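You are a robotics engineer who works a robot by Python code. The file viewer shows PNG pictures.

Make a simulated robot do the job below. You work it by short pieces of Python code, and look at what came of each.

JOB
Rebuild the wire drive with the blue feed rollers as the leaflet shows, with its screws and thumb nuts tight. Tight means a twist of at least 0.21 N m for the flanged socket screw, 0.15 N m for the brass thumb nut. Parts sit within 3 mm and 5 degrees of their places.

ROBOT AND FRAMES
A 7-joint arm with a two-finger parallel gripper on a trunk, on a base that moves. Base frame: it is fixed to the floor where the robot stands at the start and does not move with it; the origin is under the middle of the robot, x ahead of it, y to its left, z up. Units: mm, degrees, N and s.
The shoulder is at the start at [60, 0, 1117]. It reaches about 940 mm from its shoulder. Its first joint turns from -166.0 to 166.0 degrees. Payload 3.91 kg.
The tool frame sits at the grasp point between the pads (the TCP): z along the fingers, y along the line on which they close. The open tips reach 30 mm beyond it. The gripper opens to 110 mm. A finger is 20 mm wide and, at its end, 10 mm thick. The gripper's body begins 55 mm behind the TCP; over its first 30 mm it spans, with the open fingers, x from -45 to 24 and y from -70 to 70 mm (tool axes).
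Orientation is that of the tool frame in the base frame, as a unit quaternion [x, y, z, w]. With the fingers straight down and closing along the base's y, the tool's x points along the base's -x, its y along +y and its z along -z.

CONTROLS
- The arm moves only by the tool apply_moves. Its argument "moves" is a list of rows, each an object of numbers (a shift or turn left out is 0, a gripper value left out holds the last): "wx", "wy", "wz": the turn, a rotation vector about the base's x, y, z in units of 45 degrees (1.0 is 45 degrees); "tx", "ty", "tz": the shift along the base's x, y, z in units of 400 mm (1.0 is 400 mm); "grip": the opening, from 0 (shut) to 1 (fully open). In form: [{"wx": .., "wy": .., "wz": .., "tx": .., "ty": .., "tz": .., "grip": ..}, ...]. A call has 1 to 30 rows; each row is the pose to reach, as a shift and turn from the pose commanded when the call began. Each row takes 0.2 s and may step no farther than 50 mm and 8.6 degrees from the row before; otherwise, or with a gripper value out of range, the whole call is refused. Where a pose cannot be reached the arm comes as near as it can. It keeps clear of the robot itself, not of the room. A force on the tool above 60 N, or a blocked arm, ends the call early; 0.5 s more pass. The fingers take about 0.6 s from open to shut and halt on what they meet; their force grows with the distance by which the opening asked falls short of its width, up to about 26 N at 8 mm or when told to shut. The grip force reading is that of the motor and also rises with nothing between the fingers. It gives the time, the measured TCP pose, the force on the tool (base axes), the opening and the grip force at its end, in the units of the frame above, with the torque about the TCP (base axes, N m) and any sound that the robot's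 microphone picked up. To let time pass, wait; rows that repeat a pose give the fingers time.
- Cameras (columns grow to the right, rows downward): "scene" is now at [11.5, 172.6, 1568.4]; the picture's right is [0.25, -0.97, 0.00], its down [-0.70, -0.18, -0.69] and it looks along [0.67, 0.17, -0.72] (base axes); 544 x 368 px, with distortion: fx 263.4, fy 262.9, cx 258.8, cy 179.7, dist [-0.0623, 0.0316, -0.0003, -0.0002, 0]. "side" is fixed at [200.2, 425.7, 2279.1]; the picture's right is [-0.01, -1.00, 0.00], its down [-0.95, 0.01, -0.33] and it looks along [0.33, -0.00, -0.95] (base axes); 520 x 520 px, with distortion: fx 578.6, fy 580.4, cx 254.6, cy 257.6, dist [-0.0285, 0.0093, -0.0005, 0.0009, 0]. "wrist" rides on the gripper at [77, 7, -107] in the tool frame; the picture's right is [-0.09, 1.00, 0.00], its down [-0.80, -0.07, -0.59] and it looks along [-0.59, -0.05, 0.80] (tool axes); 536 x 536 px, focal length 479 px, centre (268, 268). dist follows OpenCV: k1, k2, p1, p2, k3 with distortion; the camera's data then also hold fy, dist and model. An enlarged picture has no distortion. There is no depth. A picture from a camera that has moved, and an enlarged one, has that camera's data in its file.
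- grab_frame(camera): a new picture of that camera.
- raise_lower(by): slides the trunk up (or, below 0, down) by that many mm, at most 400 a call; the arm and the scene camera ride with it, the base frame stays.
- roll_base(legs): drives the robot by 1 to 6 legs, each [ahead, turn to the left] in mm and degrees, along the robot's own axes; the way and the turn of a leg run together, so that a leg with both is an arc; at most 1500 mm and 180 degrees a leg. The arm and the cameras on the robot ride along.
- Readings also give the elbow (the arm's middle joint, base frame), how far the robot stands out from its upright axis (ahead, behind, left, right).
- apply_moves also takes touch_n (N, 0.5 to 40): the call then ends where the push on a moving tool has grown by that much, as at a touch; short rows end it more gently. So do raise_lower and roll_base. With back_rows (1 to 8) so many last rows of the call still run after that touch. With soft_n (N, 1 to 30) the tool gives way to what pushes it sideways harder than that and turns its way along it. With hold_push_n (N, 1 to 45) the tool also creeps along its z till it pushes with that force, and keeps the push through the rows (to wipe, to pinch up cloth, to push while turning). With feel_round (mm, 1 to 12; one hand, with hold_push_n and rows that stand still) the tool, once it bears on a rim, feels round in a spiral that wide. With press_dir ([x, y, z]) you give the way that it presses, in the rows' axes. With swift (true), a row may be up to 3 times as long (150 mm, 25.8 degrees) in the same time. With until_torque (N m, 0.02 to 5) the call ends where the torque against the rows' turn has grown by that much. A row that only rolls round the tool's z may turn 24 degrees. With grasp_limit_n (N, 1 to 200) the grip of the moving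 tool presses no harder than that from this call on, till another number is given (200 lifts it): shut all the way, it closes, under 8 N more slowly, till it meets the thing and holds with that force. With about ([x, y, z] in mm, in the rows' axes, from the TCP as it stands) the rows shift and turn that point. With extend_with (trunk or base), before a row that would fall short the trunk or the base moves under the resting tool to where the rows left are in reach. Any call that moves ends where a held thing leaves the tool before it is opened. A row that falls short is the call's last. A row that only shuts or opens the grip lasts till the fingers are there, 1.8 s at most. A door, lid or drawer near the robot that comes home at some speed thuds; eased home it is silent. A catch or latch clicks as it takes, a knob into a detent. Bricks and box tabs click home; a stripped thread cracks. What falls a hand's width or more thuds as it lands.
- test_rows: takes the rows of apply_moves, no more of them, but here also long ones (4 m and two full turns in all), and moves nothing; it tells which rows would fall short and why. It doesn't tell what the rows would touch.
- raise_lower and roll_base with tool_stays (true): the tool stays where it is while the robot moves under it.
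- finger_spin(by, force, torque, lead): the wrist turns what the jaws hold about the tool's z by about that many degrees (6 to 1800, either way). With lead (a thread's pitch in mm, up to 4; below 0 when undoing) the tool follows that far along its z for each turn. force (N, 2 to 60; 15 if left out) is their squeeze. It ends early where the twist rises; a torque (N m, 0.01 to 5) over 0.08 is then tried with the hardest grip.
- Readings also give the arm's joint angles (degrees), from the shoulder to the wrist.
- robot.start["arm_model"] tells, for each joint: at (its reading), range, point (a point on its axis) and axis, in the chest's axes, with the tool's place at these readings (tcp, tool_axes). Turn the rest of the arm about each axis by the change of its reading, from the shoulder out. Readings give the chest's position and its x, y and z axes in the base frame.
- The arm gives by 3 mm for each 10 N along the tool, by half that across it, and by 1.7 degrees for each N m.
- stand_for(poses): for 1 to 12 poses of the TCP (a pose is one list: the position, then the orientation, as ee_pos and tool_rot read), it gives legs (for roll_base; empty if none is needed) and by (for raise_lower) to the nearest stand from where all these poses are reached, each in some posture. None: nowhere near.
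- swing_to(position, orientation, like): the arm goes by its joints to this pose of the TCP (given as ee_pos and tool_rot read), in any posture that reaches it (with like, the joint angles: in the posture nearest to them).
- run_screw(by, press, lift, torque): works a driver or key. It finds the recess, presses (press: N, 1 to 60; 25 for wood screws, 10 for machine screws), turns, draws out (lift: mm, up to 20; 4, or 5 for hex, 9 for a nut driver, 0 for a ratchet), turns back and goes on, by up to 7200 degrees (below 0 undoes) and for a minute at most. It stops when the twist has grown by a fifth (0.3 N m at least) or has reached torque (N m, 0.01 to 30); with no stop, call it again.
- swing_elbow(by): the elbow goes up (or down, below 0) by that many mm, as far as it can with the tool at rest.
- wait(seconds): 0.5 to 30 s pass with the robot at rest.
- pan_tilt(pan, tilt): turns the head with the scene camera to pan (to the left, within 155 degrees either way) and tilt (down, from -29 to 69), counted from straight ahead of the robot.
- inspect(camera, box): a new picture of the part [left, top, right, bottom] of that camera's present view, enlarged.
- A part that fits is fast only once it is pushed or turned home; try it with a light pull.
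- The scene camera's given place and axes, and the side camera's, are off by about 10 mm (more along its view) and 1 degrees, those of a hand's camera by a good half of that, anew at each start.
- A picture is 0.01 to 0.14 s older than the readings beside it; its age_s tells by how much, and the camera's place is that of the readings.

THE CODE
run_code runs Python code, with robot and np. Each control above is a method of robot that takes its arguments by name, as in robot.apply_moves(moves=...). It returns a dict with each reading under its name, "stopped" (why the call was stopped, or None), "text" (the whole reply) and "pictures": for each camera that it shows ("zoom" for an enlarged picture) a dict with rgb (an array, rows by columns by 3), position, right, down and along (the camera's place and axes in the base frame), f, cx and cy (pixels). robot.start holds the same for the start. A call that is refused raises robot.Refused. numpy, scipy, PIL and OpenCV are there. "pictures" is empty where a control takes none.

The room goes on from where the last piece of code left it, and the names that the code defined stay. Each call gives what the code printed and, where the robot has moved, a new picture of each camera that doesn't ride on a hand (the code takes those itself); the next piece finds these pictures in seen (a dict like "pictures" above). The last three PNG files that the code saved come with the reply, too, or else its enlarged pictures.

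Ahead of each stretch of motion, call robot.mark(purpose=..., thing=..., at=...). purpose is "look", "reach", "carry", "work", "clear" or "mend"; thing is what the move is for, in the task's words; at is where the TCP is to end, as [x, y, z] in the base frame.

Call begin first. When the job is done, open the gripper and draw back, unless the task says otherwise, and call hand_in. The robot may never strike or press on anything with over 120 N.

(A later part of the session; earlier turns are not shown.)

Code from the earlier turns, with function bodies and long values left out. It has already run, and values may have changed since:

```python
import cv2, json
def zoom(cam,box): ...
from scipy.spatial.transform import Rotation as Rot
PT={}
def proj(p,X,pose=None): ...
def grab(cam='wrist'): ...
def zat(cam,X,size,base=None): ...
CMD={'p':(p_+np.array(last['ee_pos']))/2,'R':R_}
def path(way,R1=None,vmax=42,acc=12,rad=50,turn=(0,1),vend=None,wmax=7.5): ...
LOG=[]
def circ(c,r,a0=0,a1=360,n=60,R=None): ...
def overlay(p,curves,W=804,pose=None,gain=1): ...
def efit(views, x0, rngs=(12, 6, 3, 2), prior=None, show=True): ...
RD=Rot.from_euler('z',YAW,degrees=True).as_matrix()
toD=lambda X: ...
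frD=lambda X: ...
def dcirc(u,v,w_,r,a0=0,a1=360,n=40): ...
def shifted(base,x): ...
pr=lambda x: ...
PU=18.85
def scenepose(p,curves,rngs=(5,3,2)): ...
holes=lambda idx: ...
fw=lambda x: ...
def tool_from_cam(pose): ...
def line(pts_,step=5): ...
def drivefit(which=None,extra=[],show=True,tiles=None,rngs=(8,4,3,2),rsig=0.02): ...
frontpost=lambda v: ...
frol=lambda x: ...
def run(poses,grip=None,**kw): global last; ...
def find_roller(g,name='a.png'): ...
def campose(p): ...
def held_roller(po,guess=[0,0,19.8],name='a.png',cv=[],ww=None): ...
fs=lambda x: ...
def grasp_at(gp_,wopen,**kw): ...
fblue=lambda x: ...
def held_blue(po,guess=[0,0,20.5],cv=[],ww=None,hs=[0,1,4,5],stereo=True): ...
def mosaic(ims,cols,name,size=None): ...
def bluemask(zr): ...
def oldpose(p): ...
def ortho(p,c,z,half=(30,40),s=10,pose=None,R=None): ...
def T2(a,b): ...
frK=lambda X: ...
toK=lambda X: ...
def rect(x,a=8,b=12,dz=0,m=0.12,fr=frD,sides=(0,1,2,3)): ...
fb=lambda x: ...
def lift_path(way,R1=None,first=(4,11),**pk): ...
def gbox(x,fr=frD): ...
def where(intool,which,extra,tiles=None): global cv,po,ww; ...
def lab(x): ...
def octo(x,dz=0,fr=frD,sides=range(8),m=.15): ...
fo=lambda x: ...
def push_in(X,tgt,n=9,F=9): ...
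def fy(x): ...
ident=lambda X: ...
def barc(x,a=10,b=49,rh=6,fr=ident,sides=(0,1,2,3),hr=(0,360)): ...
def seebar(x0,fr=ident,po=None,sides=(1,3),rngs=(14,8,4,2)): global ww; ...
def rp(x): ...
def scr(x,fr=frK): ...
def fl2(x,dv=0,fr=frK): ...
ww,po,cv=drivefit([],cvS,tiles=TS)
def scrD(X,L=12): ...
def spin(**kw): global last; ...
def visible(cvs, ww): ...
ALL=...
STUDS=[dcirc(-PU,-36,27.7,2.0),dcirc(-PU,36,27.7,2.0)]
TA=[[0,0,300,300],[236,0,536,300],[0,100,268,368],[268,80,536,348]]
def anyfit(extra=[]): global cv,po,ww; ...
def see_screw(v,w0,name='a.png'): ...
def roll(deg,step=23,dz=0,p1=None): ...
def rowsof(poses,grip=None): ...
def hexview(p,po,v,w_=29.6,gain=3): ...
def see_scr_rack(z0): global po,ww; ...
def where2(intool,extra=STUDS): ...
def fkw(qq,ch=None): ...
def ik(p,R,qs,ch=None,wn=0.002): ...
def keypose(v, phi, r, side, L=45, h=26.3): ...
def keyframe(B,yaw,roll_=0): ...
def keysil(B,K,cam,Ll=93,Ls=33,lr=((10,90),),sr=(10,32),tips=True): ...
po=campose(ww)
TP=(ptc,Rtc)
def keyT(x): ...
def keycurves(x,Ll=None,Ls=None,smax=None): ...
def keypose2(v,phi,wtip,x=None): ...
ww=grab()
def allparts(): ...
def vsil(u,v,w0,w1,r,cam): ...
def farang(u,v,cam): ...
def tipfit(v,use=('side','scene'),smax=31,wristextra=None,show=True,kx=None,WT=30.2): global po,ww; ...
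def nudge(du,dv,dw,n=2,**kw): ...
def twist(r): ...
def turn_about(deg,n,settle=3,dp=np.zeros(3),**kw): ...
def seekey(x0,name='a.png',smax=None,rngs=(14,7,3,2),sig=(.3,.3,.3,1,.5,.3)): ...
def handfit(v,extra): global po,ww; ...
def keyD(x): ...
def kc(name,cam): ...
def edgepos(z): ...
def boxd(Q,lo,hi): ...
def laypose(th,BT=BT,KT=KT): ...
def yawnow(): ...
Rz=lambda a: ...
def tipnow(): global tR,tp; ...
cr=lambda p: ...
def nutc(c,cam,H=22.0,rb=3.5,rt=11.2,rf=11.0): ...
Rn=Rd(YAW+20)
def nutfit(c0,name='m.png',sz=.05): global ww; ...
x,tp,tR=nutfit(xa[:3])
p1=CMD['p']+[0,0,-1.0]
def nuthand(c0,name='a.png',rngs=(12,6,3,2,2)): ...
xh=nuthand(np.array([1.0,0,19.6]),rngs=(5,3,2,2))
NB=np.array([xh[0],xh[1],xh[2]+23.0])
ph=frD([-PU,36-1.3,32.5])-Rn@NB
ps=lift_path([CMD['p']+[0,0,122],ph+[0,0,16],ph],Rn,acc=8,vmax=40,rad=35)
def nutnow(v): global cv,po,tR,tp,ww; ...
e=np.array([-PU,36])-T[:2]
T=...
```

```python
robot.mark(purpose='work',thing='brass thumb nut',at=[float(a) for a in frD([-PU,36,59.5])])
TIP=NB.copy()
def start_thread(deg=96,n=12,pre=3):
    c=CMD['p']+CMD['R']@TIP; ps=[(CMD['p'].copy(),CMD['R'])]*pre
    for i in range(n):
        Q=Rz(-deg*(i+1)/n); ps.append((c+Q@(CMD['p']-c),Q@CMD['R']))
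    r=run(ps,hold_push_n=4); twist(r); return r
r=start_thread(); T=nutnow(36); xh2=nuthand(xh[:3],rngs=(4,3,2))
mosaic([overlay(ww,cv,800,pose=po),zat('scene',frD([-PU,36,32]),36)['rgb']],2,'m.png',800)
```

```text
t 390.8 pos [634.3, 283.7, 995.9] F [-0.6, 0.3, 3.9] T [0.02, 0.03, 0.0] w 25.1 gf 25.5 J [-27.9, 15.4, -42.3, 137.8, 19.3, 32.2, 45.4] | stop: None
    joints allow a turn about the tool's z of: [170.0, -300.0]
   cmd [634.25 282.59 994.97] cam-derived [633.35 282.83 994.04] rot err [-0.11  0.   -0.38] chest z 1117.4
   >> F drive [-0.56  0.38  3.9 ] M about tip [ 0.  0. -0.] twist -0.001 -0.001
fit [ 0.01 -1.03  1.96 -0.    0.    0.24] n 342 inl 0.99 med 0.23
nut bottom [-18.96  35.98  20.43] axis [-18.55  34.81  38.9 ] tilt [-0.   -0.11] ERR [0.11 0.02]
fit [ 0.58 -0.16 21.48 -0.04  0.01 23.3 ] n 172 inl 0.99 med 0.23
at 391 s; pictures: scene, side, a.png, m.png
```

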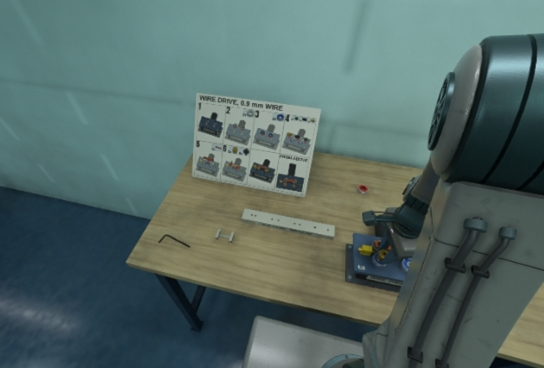

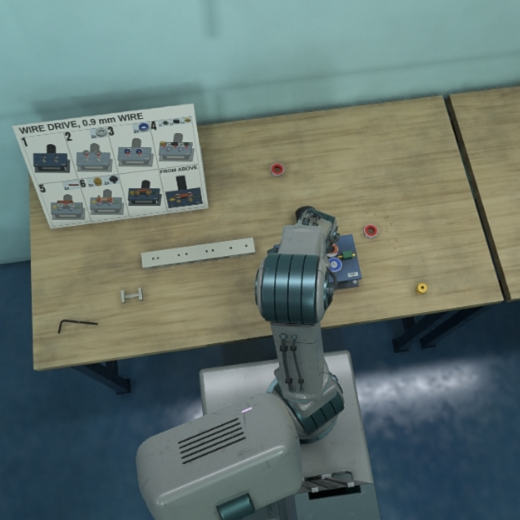

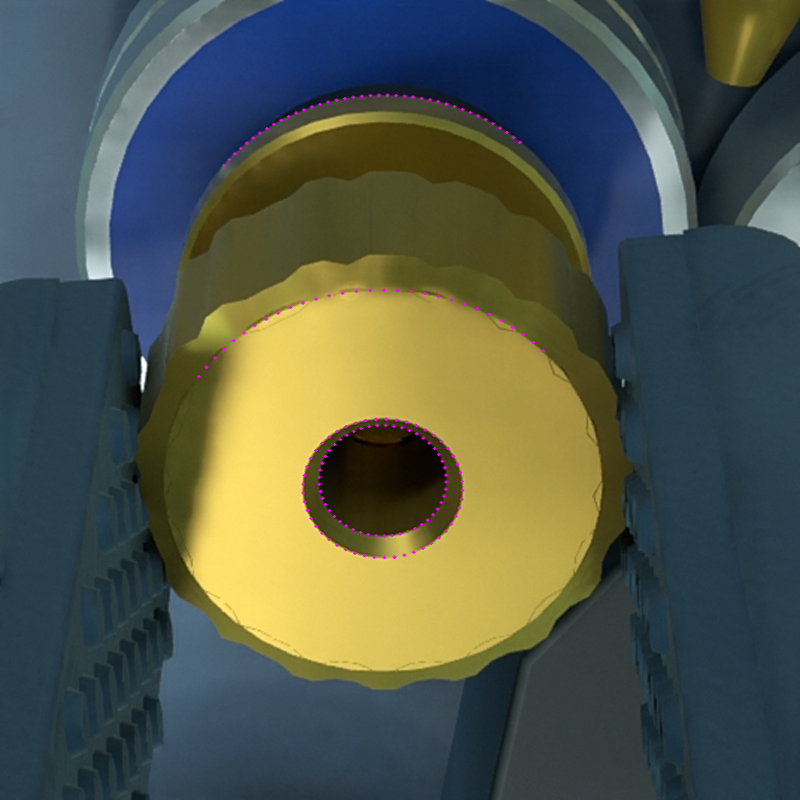

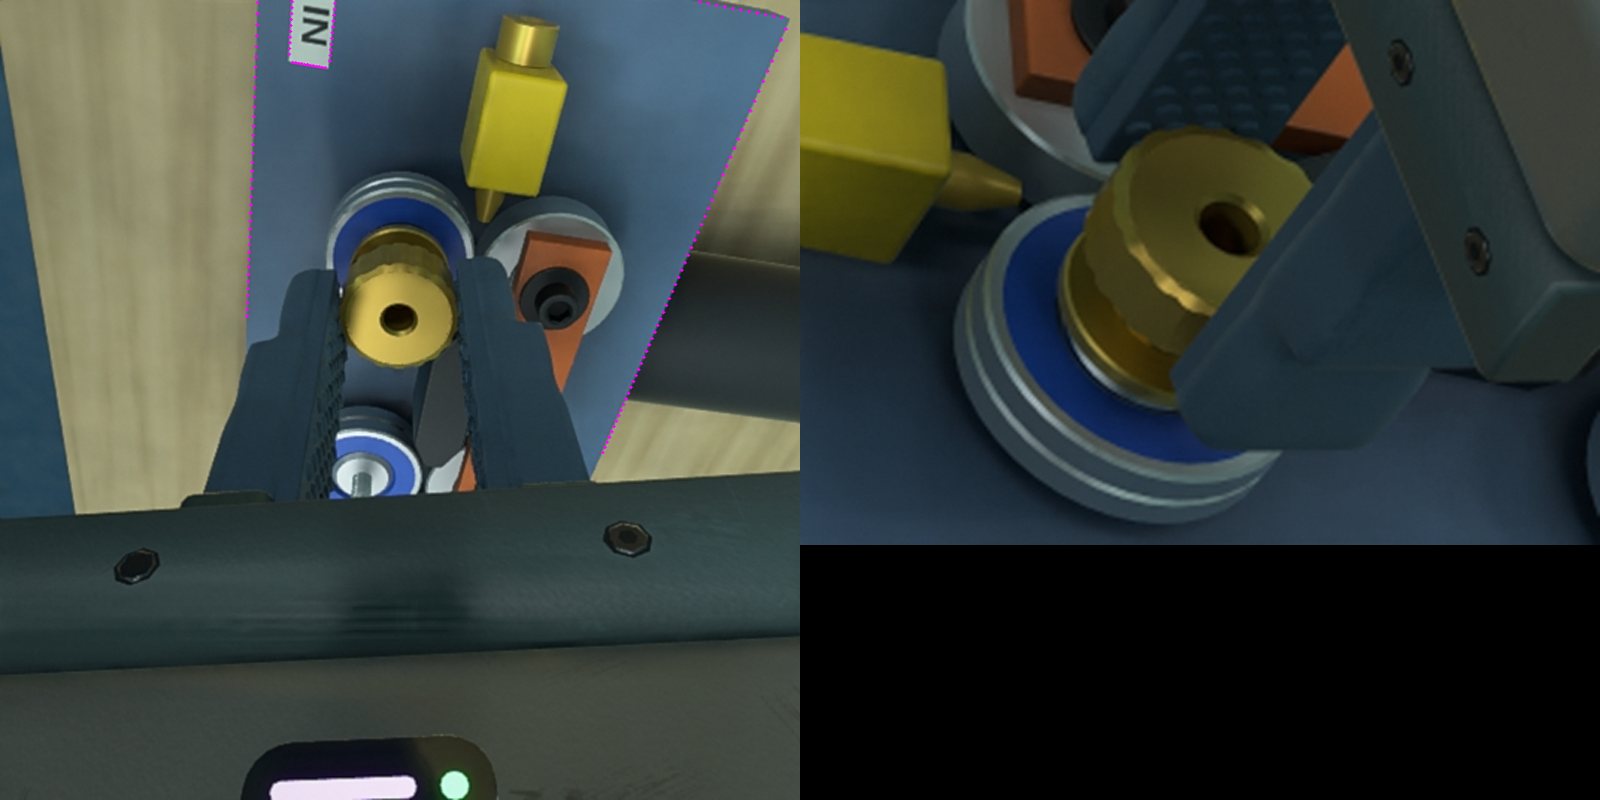

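```python
def recentre(v,back=96):
    ax=toD(tp+tR@[0,0,25]); d=RD@np.r_[np.array([-PU,v])-ax[:2],0]
    p0,R0=CMD['p'].copy(),CMD['R']; roll_=lambda a:R0@Rot.from_euler('z',-a,degrees=True).as_matrix()
    n=int(np.ceil((back-8)/23))
    ps=[(p0,R0),(p0+d,roll_(8))]+[(p0+d,roll_(8+(back-8)*(i+1)/n)) for i in range(n)]
    return run(ps,34)
r=recentre(36); NB=np.array([0,0,42.5]); T=nutnow(36); xh2=nuthand(np.array([0,0,19.3]),rngs=(10,6,4,3,2))
if np.linalg.norm(T[:2]-[-PU,36])<.9:
    r=spin(by=1800,force=15,torque=0.22,lead=1.0); print(r['text'][-700:])
    T=nutnow(36)
mosaic([overlay(ww,cv,800,pose=po),zat('scene',frD([-PU,36,32]),36)['rgb']],2,'m.png',800)
```

```text
t 392.7 pos [635.1, 283.5, 992.8] F [0.6, -0.2, 0.6] T [0.0, -0.01, -0.03] w 33.9 gf 0.1 J [-7.5, 12.5, -19.6, 138.1, 8.2, 30.2, -40.0] | stop: None
    joints allow a turn about the tool's z of: [270.0, -210.0]
   cmd [633.8  283.73 994.97] cam-derived [633.16 283.32 992.03] rot err [-0.12 -0.23  0.12] chest z 1117.4
fit [ 0.13 -0.78  2.21 -0.   -0.01  0.04] n 581 inl 1.0 med 0.25
nut bottom [-18.69  35.51  19.63] axis [-18.76  35.55  37.13] tilt [ 0.23 -0.12] ERR [-0.16  0.49]
fit [-0.15  0.59 18.72 -0.12  0.   22.98] n 168 inl 0.93 med 0.22
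t 452.3 pos [633.9, 284.2, 987.2] F [-0.3, 0.3, -1.3] T [-0.01, 0.0, 0.04] w 39.8 gf 0.0 J [-17.5, 14.6, -30.4, 138.2, 14.2, 30.0, 45.5] | stop: the twist at the wrist rose to the torque asked for
    mean force: [0.08, 0.19, -0.13]
    fingers rolled: 1347.0
    strokes: 11
    stopped: the twist at the wrist rose to the torque asked for
yaw -63.41708240514792 tilt [-0.13 -0.26] D [-18.42  37.1   55.52]
t: 452.3
ee_pos: [633.9, 284.2, 987.2]
tool_rot: [0.526, 0.851, -0.002, 0.0]
wrist_force: [-0.3, 0.3, -1.3]
mean force: [0.08, 0.19, -0.13]
ft_torque: [-0.01, 0.0, 0.04]
width: 39.8
gripper_force: 0.0
joint angles: [-17.5, 14.6, -30.4, 138.2, 14.2, 30.0, 45.5]
elbow: [435.5, 340.7, 1477.4]
trunk travel left (down, up): [-563.0, 47.0]
robot x, y, heading: [252.4, 302.5, 6.5]
stands out: [439.0, 257.0, 262.0, 258.0]
chest position: [251.1, 300.1, 1117.4]
chest axes: [[0.9935, 0.1136, 0.0], [-0.1136, 0.9935, -0.0001], [0.0, 0.0001, 1.0]]
head pan, tilt: [14.3, 46.2]
fingers rolled: 1347.0
strokes: 11
stopped: the twist at the wrist rose to the torque asked for
fit [ 0.23 -0.81  0.73 -0.    0.   -0.02] n 311 inl 1.0 med 0.24
nut bottom [-18.83  36.04  14.19] axis [-18.78  36.12  31.69] tilt [-0.13 -0.26] ERR [-0.02 -0.04]
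at 452 s; pictures: scene, side, a.png, m.png
```

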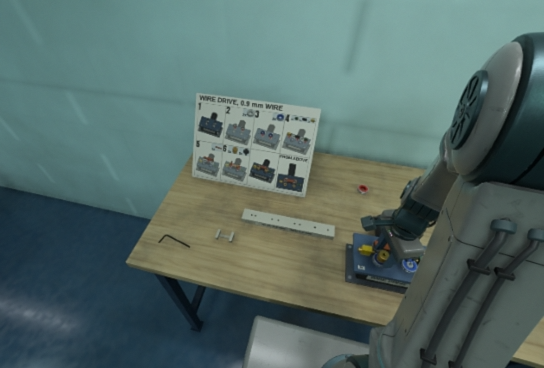

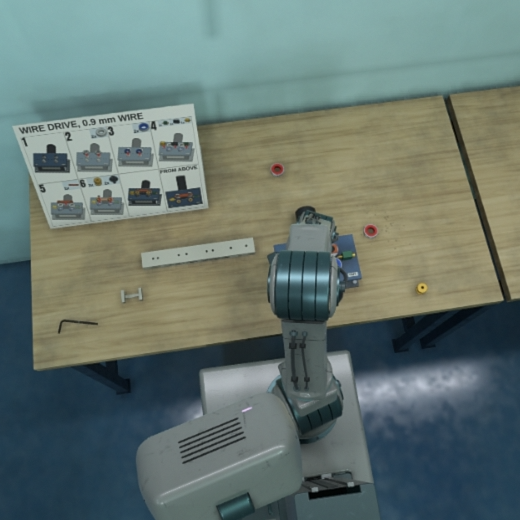

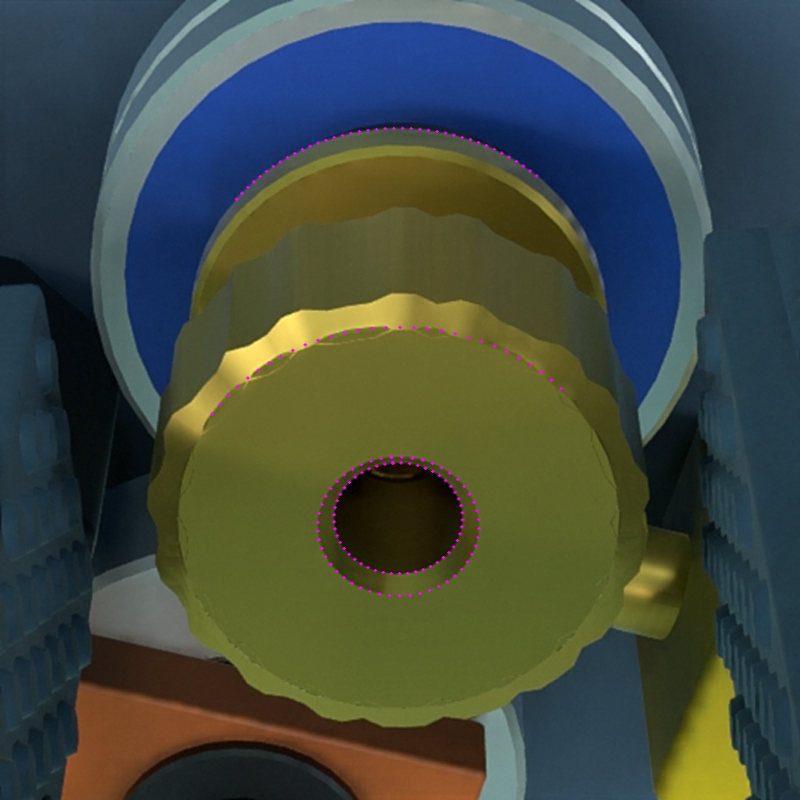

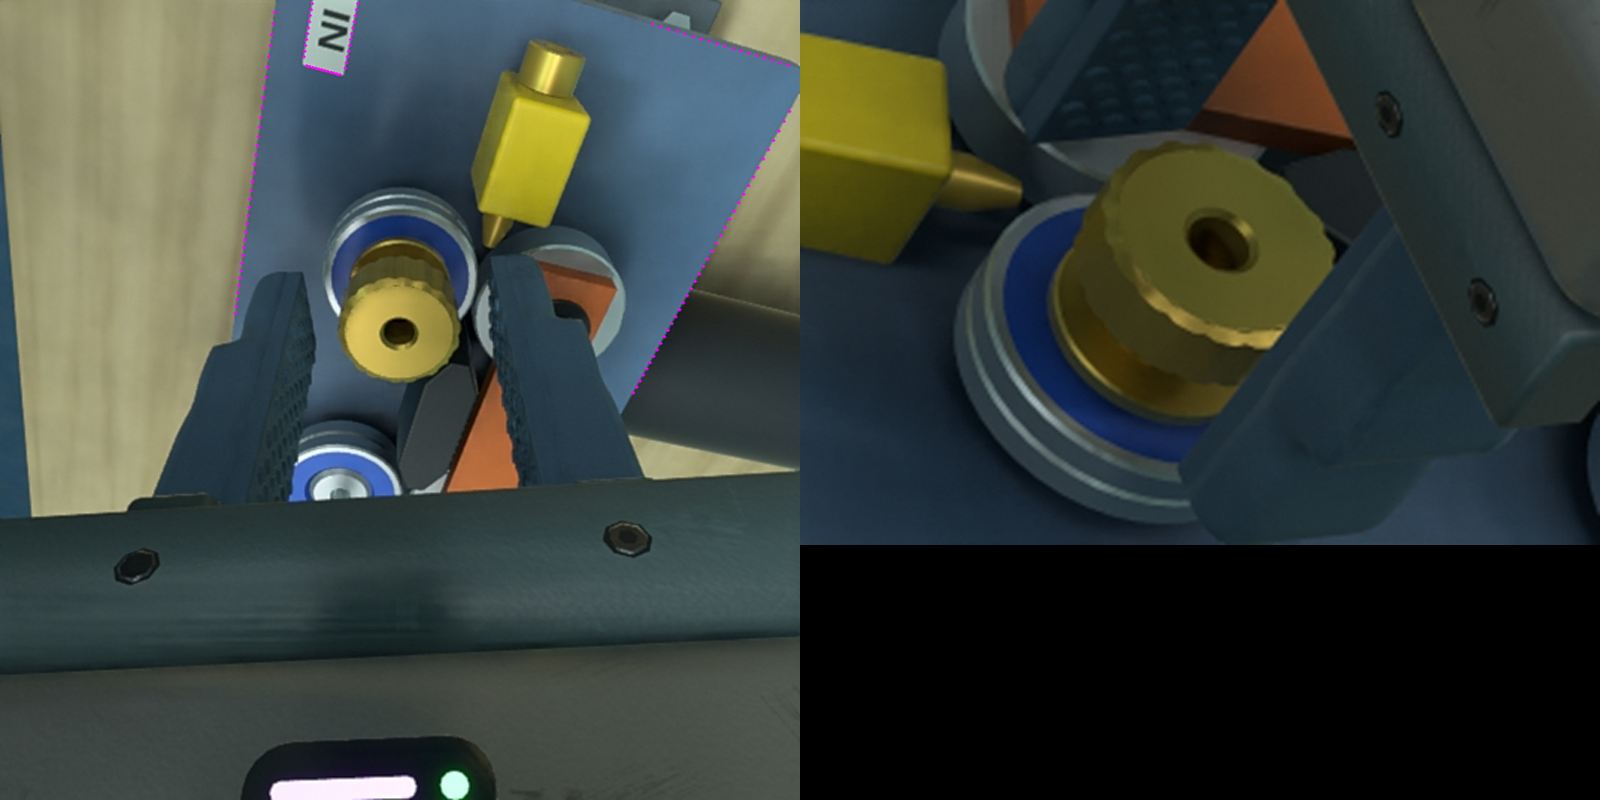

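```python
xh2=nuthand(np.array([0,0,17.1]),rngs=(8,5,3,2)); print('nut top',toD(tp+tR@xh2[:3]))
za=zat('scene',frD([-PU,36,34]),30)
p0,R0=CMD['p'].copy(),CMD['R']; cw=lambda a:R0@Rot.from_euler('z',a,degrees=True).as_matrix()
r=run([(p0,R0)]+[(p0,cw(a)) for a in(1.2,2.4,3.5)],0); TIP=np.array([0,0,25.]); twist(r)
zb=zat('scene',frD([-PU,36,34]),30)
mosaic([za['rgb'],zb['rgb']],2,'m.png',800)
```

```text
fit [-0.82 -0.21 17.97 -0.13  0.01 23.4 ] n 173 inl 0.98 med 0.24
nut top [-18.7   35.3   38.72]
t 453.8 pos [634.0, 284.1, 987.2] F [-2.1, -1.9, 0.2] T [-0.03, 0.0, 0.26] w 24.5 gf 26.2 J [-18.1, 14.8, -31.0, 138.1, 14.4, 30.2, 48.1] | stop: None
    joints allow a turn about the tool's z of: [170.0, -300.0]
   cmd [633.52 284.12 987.63] cam-derived [634.32 283.97 989.63] rot err [-0.26  0.25  0.58] chest z 1117.4
   >> F drive [-2.33 -1.61  0.2 ] M about tip [ 0.01 -0.05  0.26] twist 0.26 0.26
at 454 s; pictures: scene, side, a.png, m.png
```

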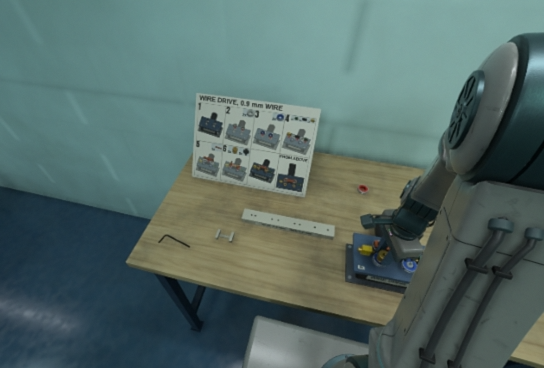

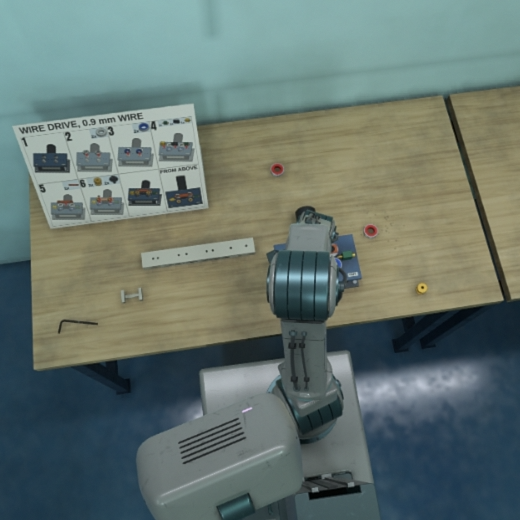

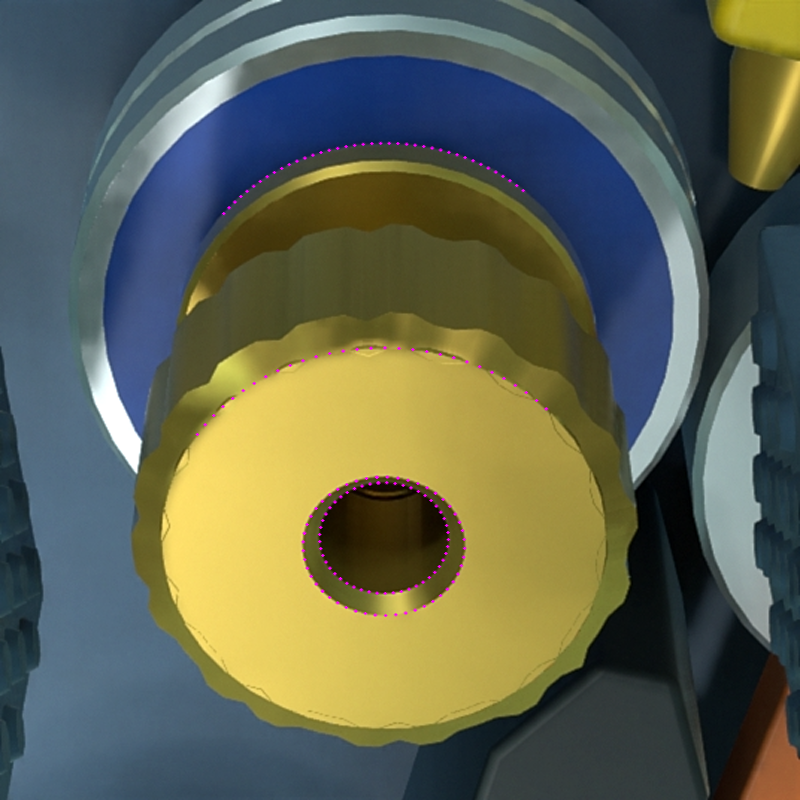

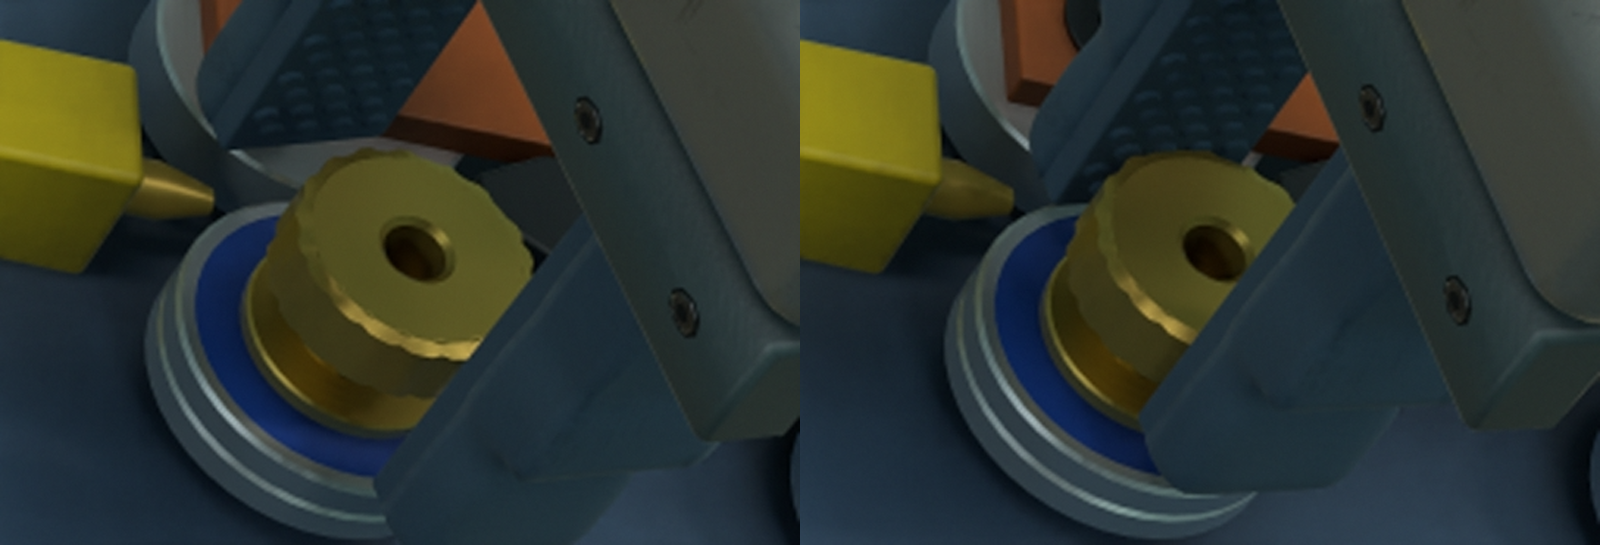

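```python
N2=PT['nut2']+[.7,1.5,0]; ph=N2+[3.4,3.0,50]
p0,R0=CMD['p'].copy(),CMD['R']
robot.mark(purpose='clear',thing='brass thumb nut',at=[float(a) for a in p0])
r=run([(p0,R0)],35)
ps=lift_path([p0+[0,0,48],frD([-70,-190,90]),ph+[0,0,30],ph],Rn,acc=8,vmax=44,rad=45,turn=(.08,.9))
for p,R in ps: print(toD(p+R[:,2]*30),end=' ')
print(robot.test_rows(moves=rowsof(ps,46))['text'])
robot.mark(purpose='reach',thing='brass thumb nut',at=[float(a) for a in N2+[0,0,20]])
r=run(ps,[35]*4+[44]*(len(ps)-4))
x,tp,tR=nutfit(N2)
```

```text
t 454.3 pos [635.9, 284.0, 987.4] F [0.5, 0.3, -0.9] T [-0.03, 0.0, -0.01] w 34.5 gf 0.1 J [-18.2, 14.9, -31.1, 137.9, 14.6, 30.3, 48.5] | stop: None
    mean force: [-1.02, -0.82, 0.13]
    joints allow a turn about the tool's z of: [170.0, -300.0]
   cmd [633.52 284.12 987.63] cam-derived [635.41 284.64 987.91] rot err [-0.3   0.19  0.25] chest z 1117.4
[-18.42  37.1   29.52] [-18.42  37.1   36.52] [-18.42  37.1   40.91] [-18.42  37.1   49.69] [-18.95  34.74  62.31] [-22.36  19.76  69.93] [-27.2   -1.57  71.12] [-32.54 -25.07  69.82] [-37.88 -48.57  68.42] [-43.21 -72.07  67.02] [-48.55 -95.57  65.62] [ -53.89 -119.07   64.22] [ -59.23 -142.57   62.82] [ -64.58 -165.89   59.86] [ -69.89 -188.24   52.59] [ -74.96 -208.72   40.95] [ -79.61 -226.77   25.66] [ -83.48 -241.57    9.95] [ -86.04 -251.37   -4.34] [ -86.87 -254.52  -16.92] [ -86.87 -254.52  -25.7 ] [ -86.87 -254.52  -30.09] every row is in reach
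t 459.2 pos [605.1, -12.8, 931.5] F [0.7, 0.2, -0.5] T [0.0, -0.01, 0.01] w 43.6 gf 0.0 J [40.6, 32.3, -16.3, 119.6, 17.7, 30.1, -90.8] | stop: None
    joints allow a turn about the tool's z of: [310.0, -150.0]
   cmd [603.93 -13.96 932.02] cam-derived [603.88 -12.24 931.4 ] rot err [-0.15 -0.3  -0.04] chest z 1117.4
fit [600.31 -15.8  882.02   4.19   3.35   0.85] n 101 inl 1.0 med 0.01
nut in tool [ 4.98 -1.27 49.38] area 4717
at 459 s; pictures: scene, side, m.png
```

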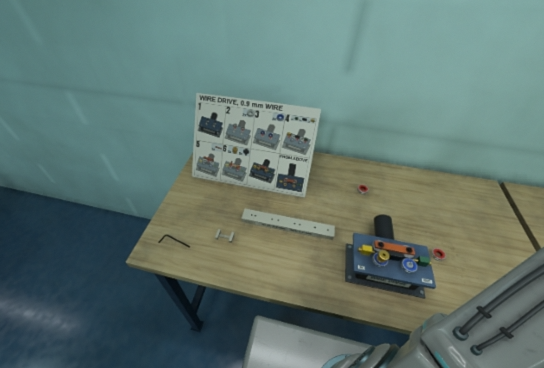

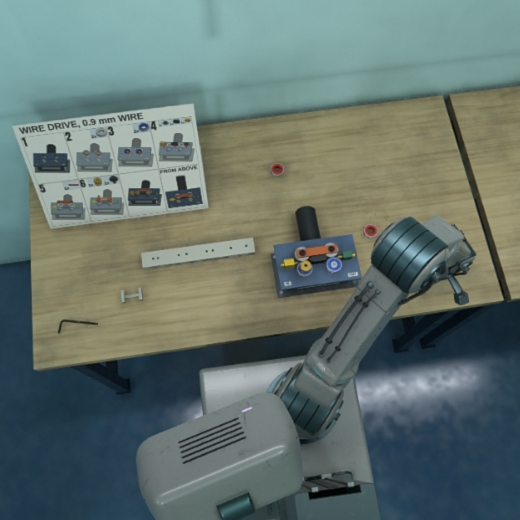

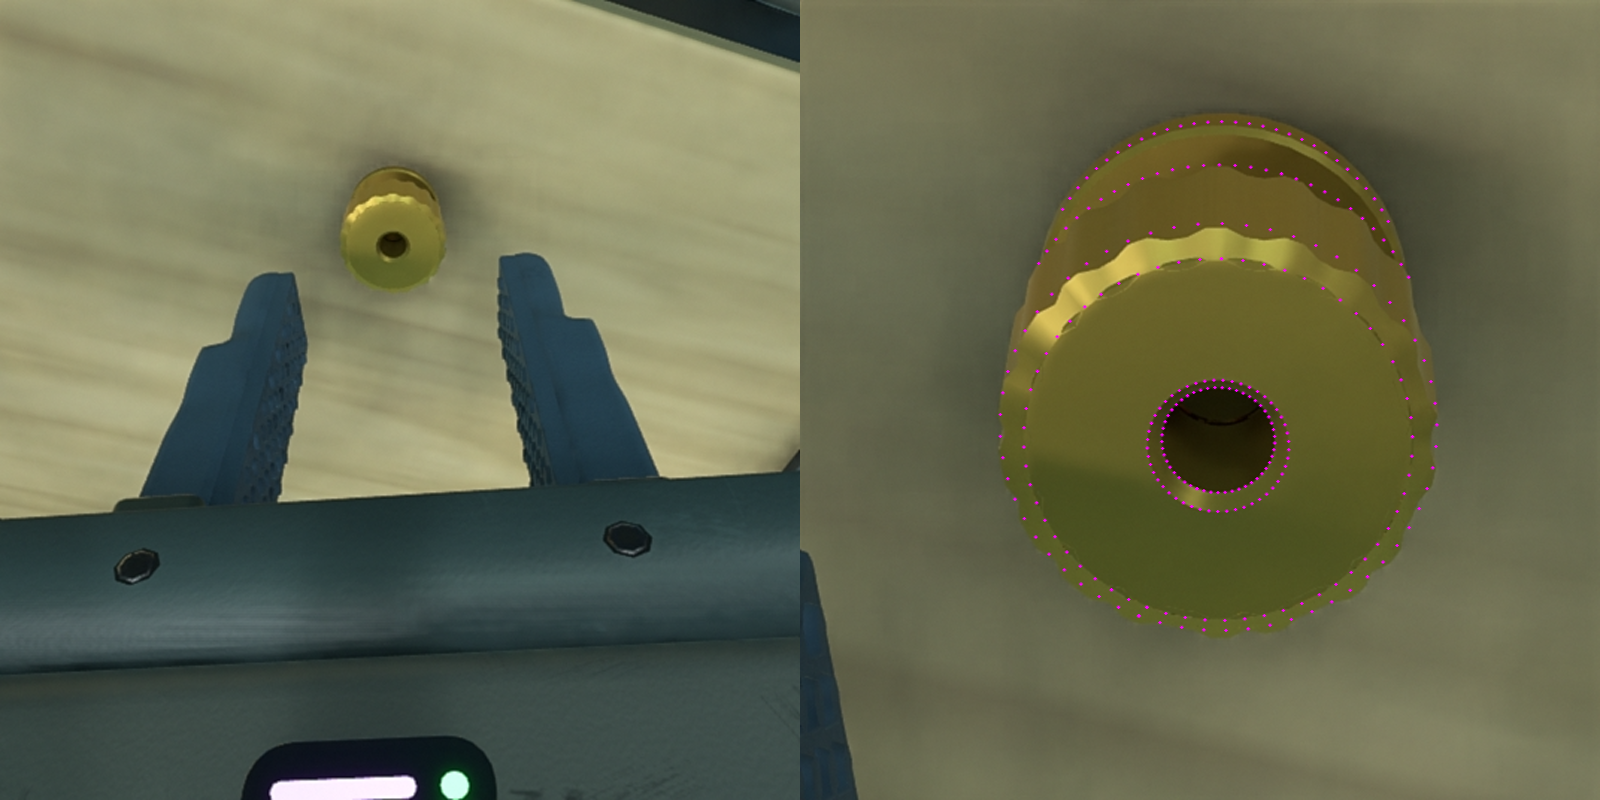

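```python
d=x[:3]-tp; p1=CMD['p']+[d[0]*.9,d[1]*.9,d[2]+20.5]
ps=path([p1],acc=6); r=run(ps,list(np.linspace(44,34,len(ps))))
x,tp,tR=nutfit(x[:3].copy()); it=tR.T@(x[:3]-tp)
if abs(it[0])<1.6 and abs(it[1])<2.2:
    r=run([(p1,CMD['R'])],0)
    xh=nuthand(np.array([it[0],0,it[2]]),rngs=(8,5,3,2,2))
```

```text
t 460.5 pos [599.0, -16.7, 902.2] F [-0.4, 0.5, 0.4] T [0.01, -0.03, -0.04] w 34.0 gf 0.1 J [42.1, 35.9, -15.4, 119.8, 20.9, 26.5, -94.4] | stop: None
    joints allow a turn about the tool's z of: [310.0, -150.0]
   cmd [600.71 -17.17 903.13] cam-derived [599.18 -17.91 902.65] rot err [-0.11 -0.32 -0.16] chest z 1117.7
fit [600.88 -18.2  882.02   4.17   3.34   0.84] n 102 inl 1.0 med 0.01
nut in tool [-1.3  -0.95 20.64] area 5515
t 461.1 pos [599.2, -16.6, 902.2] F [-0.4, -1.1, 0.1] T [-0.01, 0.0, 0.0] w 25.0 gf 25.7 J [42.1, 35.9, -15.4, 119.8, 20.9, 26.5, -94.4] | stop: None
    mean force: [0.05, -0.3, 0.17]
    joints allow a turn about the tool's z of: [310.0, -150.0]
   cmd [600.71 -17.17 903.13] cam-derived [599.28 -17.92 902.55] rot err [-0.11 -0.32 -0.15] chest z 1117.7
fit [-1.34 -0.13 20.98 -0.26  0.01 23.08] n 171 inl 0.92 med 0.04
at 461 s; pictures: scene, side, m.png, a.png
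```

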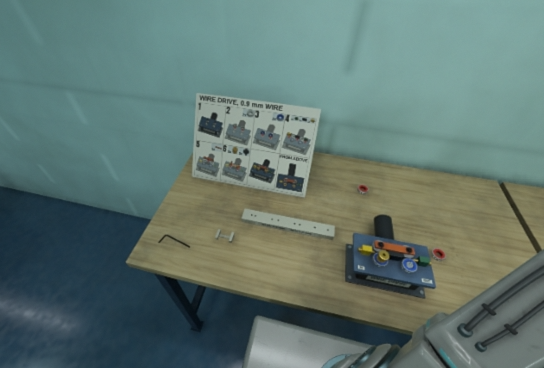

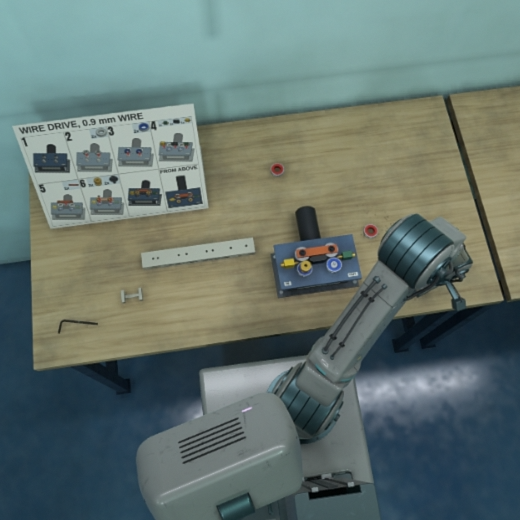

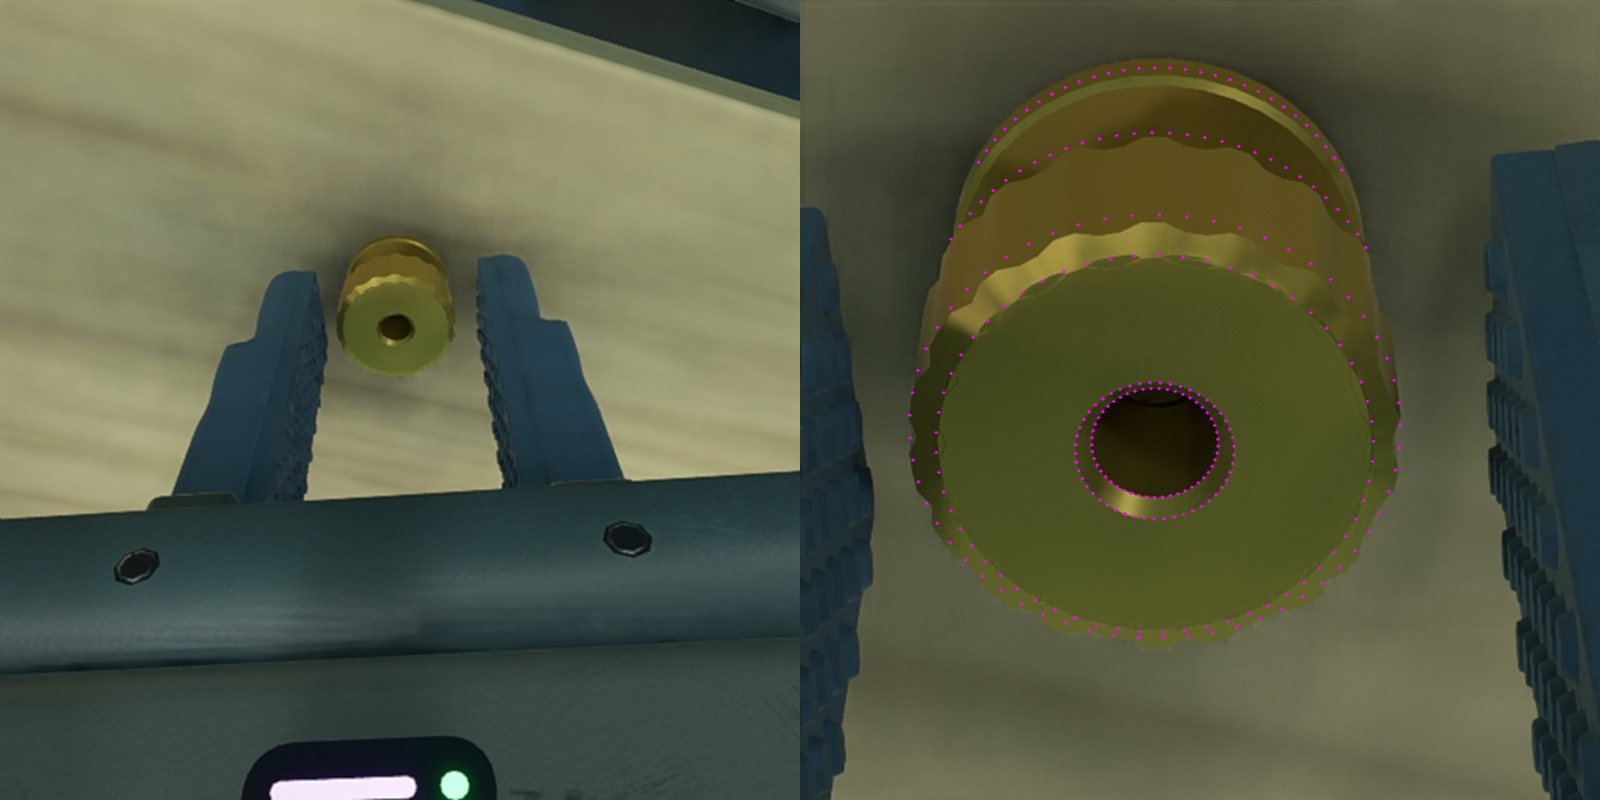

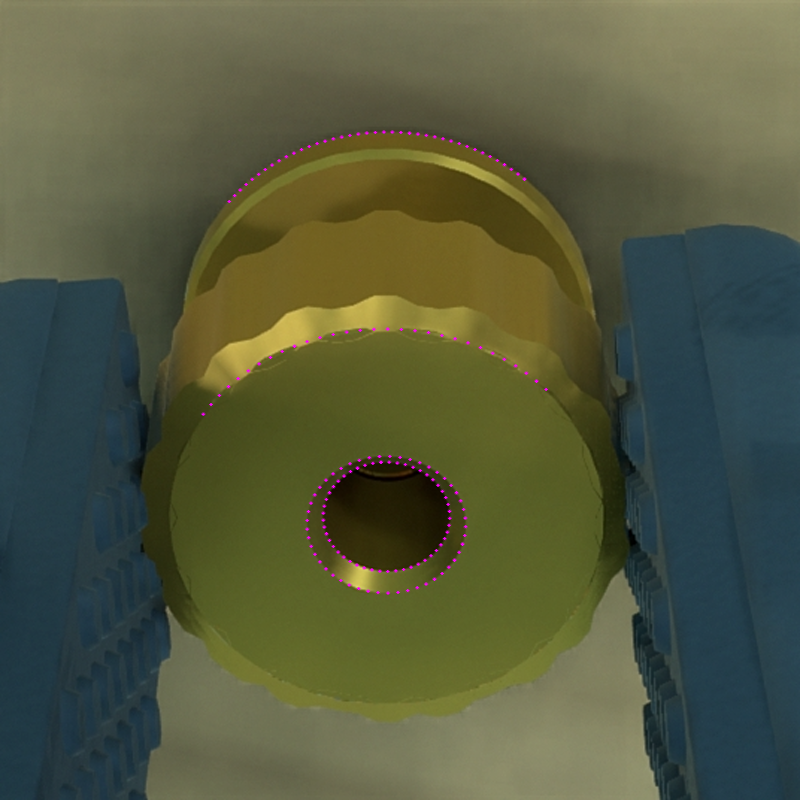

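```python
NB=np.array([xh[0],xh[1],xh[2]+23.0])
ph=frD([-PU,-36-.5,32.0])-Rn@NB
ps=lift_path([CMD['p']+[0,0,40],frD([-72,-200,44])-Rn@NB,ph+[0,0,16],ph],Rn,acc=8,vmax=40,rad=35)
for p,R in ps: print(toD(p+R@NB),end=' ')
robot.mark(purpose='carry',thing='brass thumb nut',at=[float(a) for a in ph-[0,0,11]])
r=run(ps)
STUDS_=STUDS; STUDS=[]
T=nutnow(-36); xh2=nuthand(xh[:3],rngs=(4,3,2))
mosaic([overlay(ww,cv+[dcirc(-PU,36,39.4,4.18),dcirc(-PU,36,39.4,11.5),dcirc(-PU,-36,15.3,16.45)],800,pose=po),zat('scene',frD([-PU,-36,32]),36)['rgb']],2,'m.png',800)
```

```text
[ -89.17 -256.94  -68.95] [ -89.17 -256.94  -61.95] [ -89.17 -256.94  -54.39] [ -88.78 -255.64  -39.39] [ -85.86 -245.95  -19.14] [ -80.66 -228.72    5.19] [ -73.15 -204.13   32.71] [ -62.37 -170.37   44.59] [ -50.67 -134.4    45.6 ] [-38.98 -98.41  46.49] [-29.62 -69.63  47.19] [-22.61 -48.07  46.34] [-18.85 -36.5   39.57] [-18.85 -36.5   32.  ] t 464.3 pos [642.1, 211.9, 1009.9] F [0.7, -0.4, -0.5] T [0.02, 0.01, -0.01] w 25.0 gf 26.1 J [7.5, 12.2, -16.4, 134.1, 6.2, 34.0, -49.5] | stop: None
    joints allow a turn about the tool's z of: [280.0, -130.0]
   cmd [ 641.5   210.6  1008.09] cam-derived [ 640.5   211.02 1008.28] rot err [-0.15 -0.28 -0.15] chest z 1117.7
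fit [-0.2  -0.03  1.73  0.   -0.08 -0.05] n 493 inl 0.99 med 0.05
nut bottom [-19.57 -36.18  34.02] axis [-20.98 -36.44  53.  ] tilt [ 0.36 -0.14] ERR [0.72 0.18]
fit [-1.33 -0.14 20.97 -0.23  0.   23.03] n 172 inl 0.91 med 0.15
at 464 s; pictures: scene, side, a.png, m.png
```

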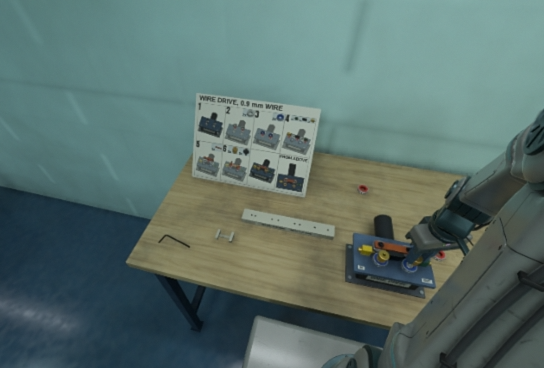

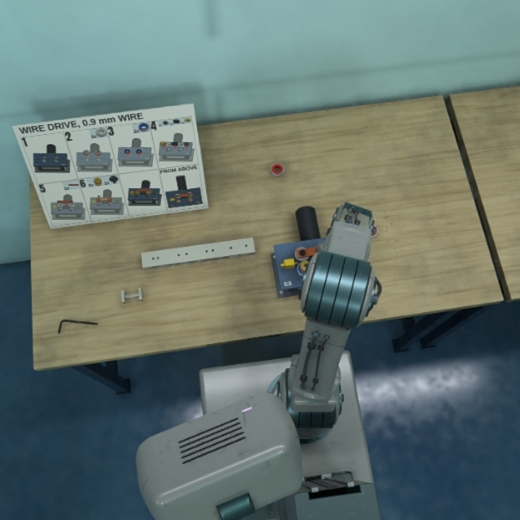

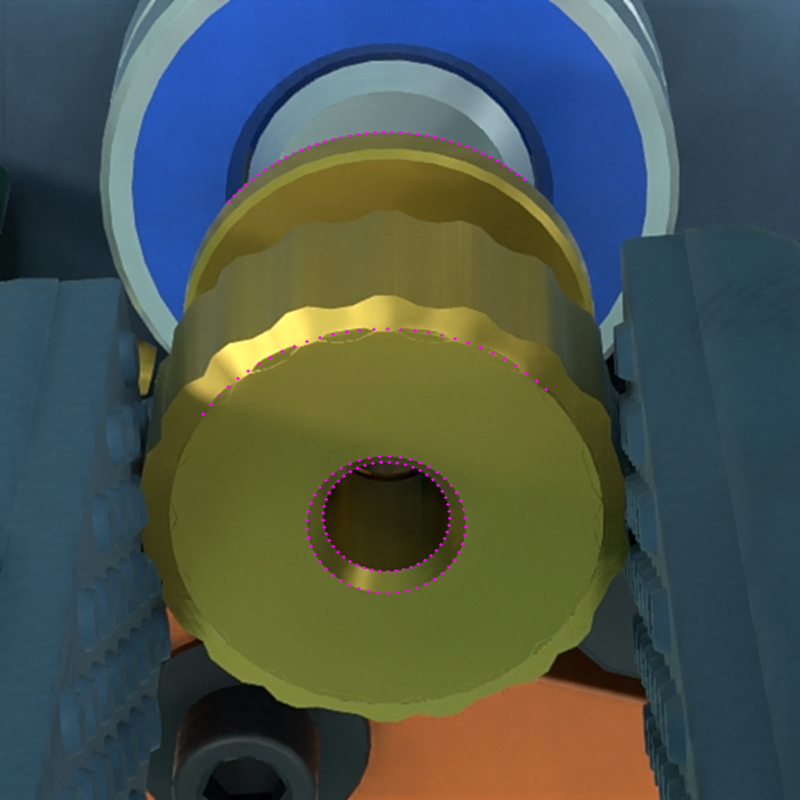

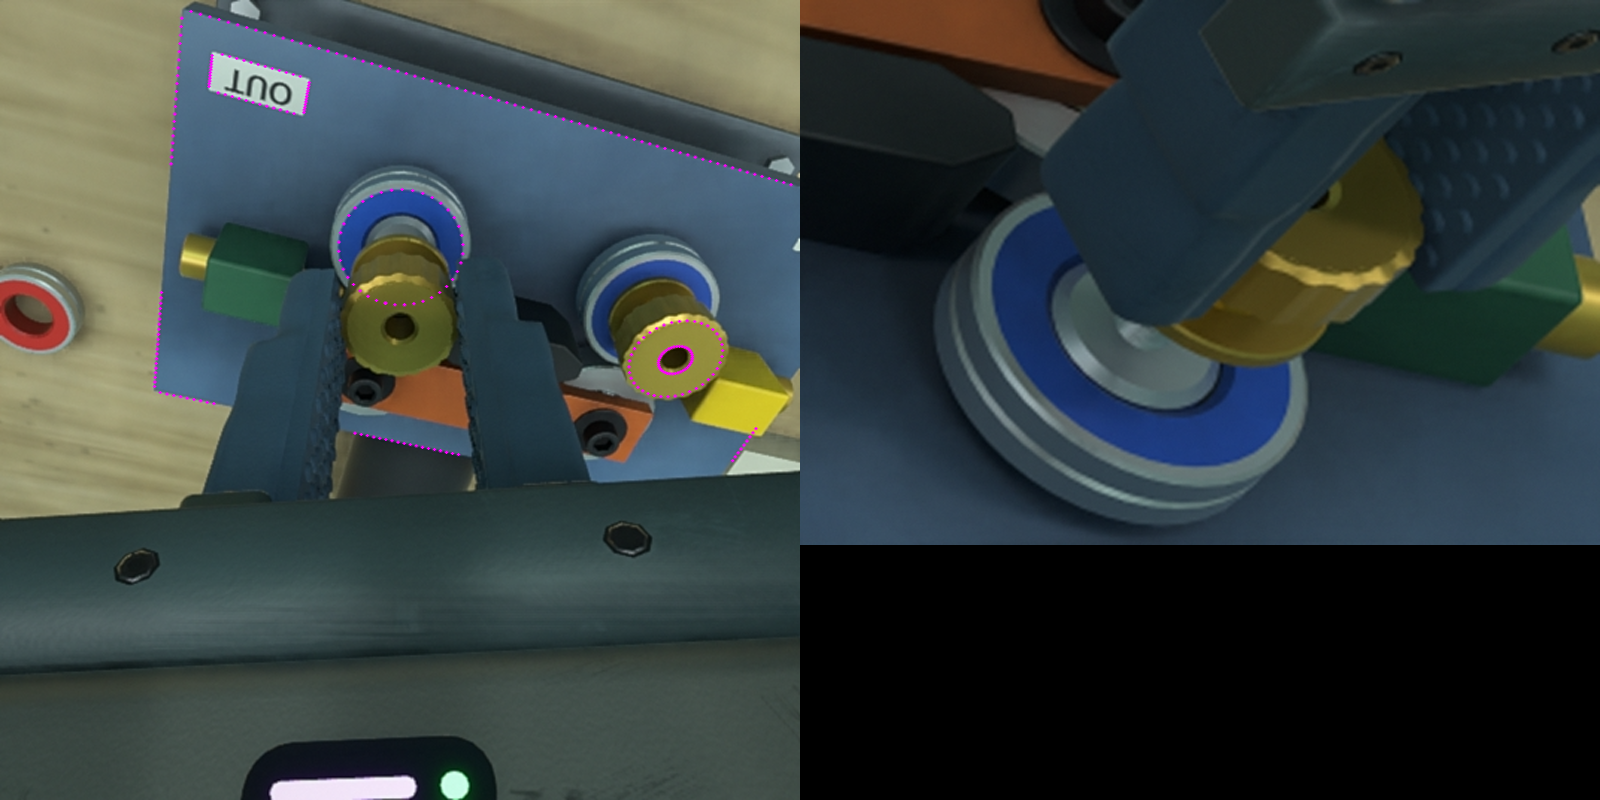

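```python
p0=CMD['p'].copy(); d=RD@np.array([.7,.15,0])
r=run([(p0+d+[0,0,-h],CMD['R']) for h in(3,6.5,10,12.5,14,15)],touch_n=3)
T=nutnow(-36)
mosaic([overlay(ww,cv,800,pose=po),zat('scene',frD([-PU,-36,32]),36)['rgb']],2,'m.png',800)
```

```text
t 465.7 pos [642.6, 211.6, 1001.5] F [-0.3, 0.0, -0.3] T [-0.01, 0.02, 0.02] w 25.0 gf 25.9 J [7.8, 13.5, -16.1, 134.2, 6.8, 32.6, -50.1] | stop: stopped in row 4: the force on the tool changed by as much as was asked; the commanded pose now lies on the row's line, as far along as the tool got
    joints allow a turn about the tool's z of: [280.0, -190.0]
    stopped in row 4: the force on the tool changed by as much as was asked; the commanded pose now lies on the row's line, as far along as the tool got
   cmd [ 642.18  210.84 1001.37] cam-derived [ 642.13  210.83 1001.18] rot err [-0.16 -0.28 -0.21] chest z 1117.6
fit [-0.19 -0.12  1.28 -0.   -0.01  0.03] n 456 inl 0.99 med 0.02
nut bottom [-18.2  -36.56  26.38] axis [-19.58 -36.82  45.36] tilt [ 0.29 -0.16] ERR [-0.65  0.56]
at 466 s; pictures: scene, side, m.png
```

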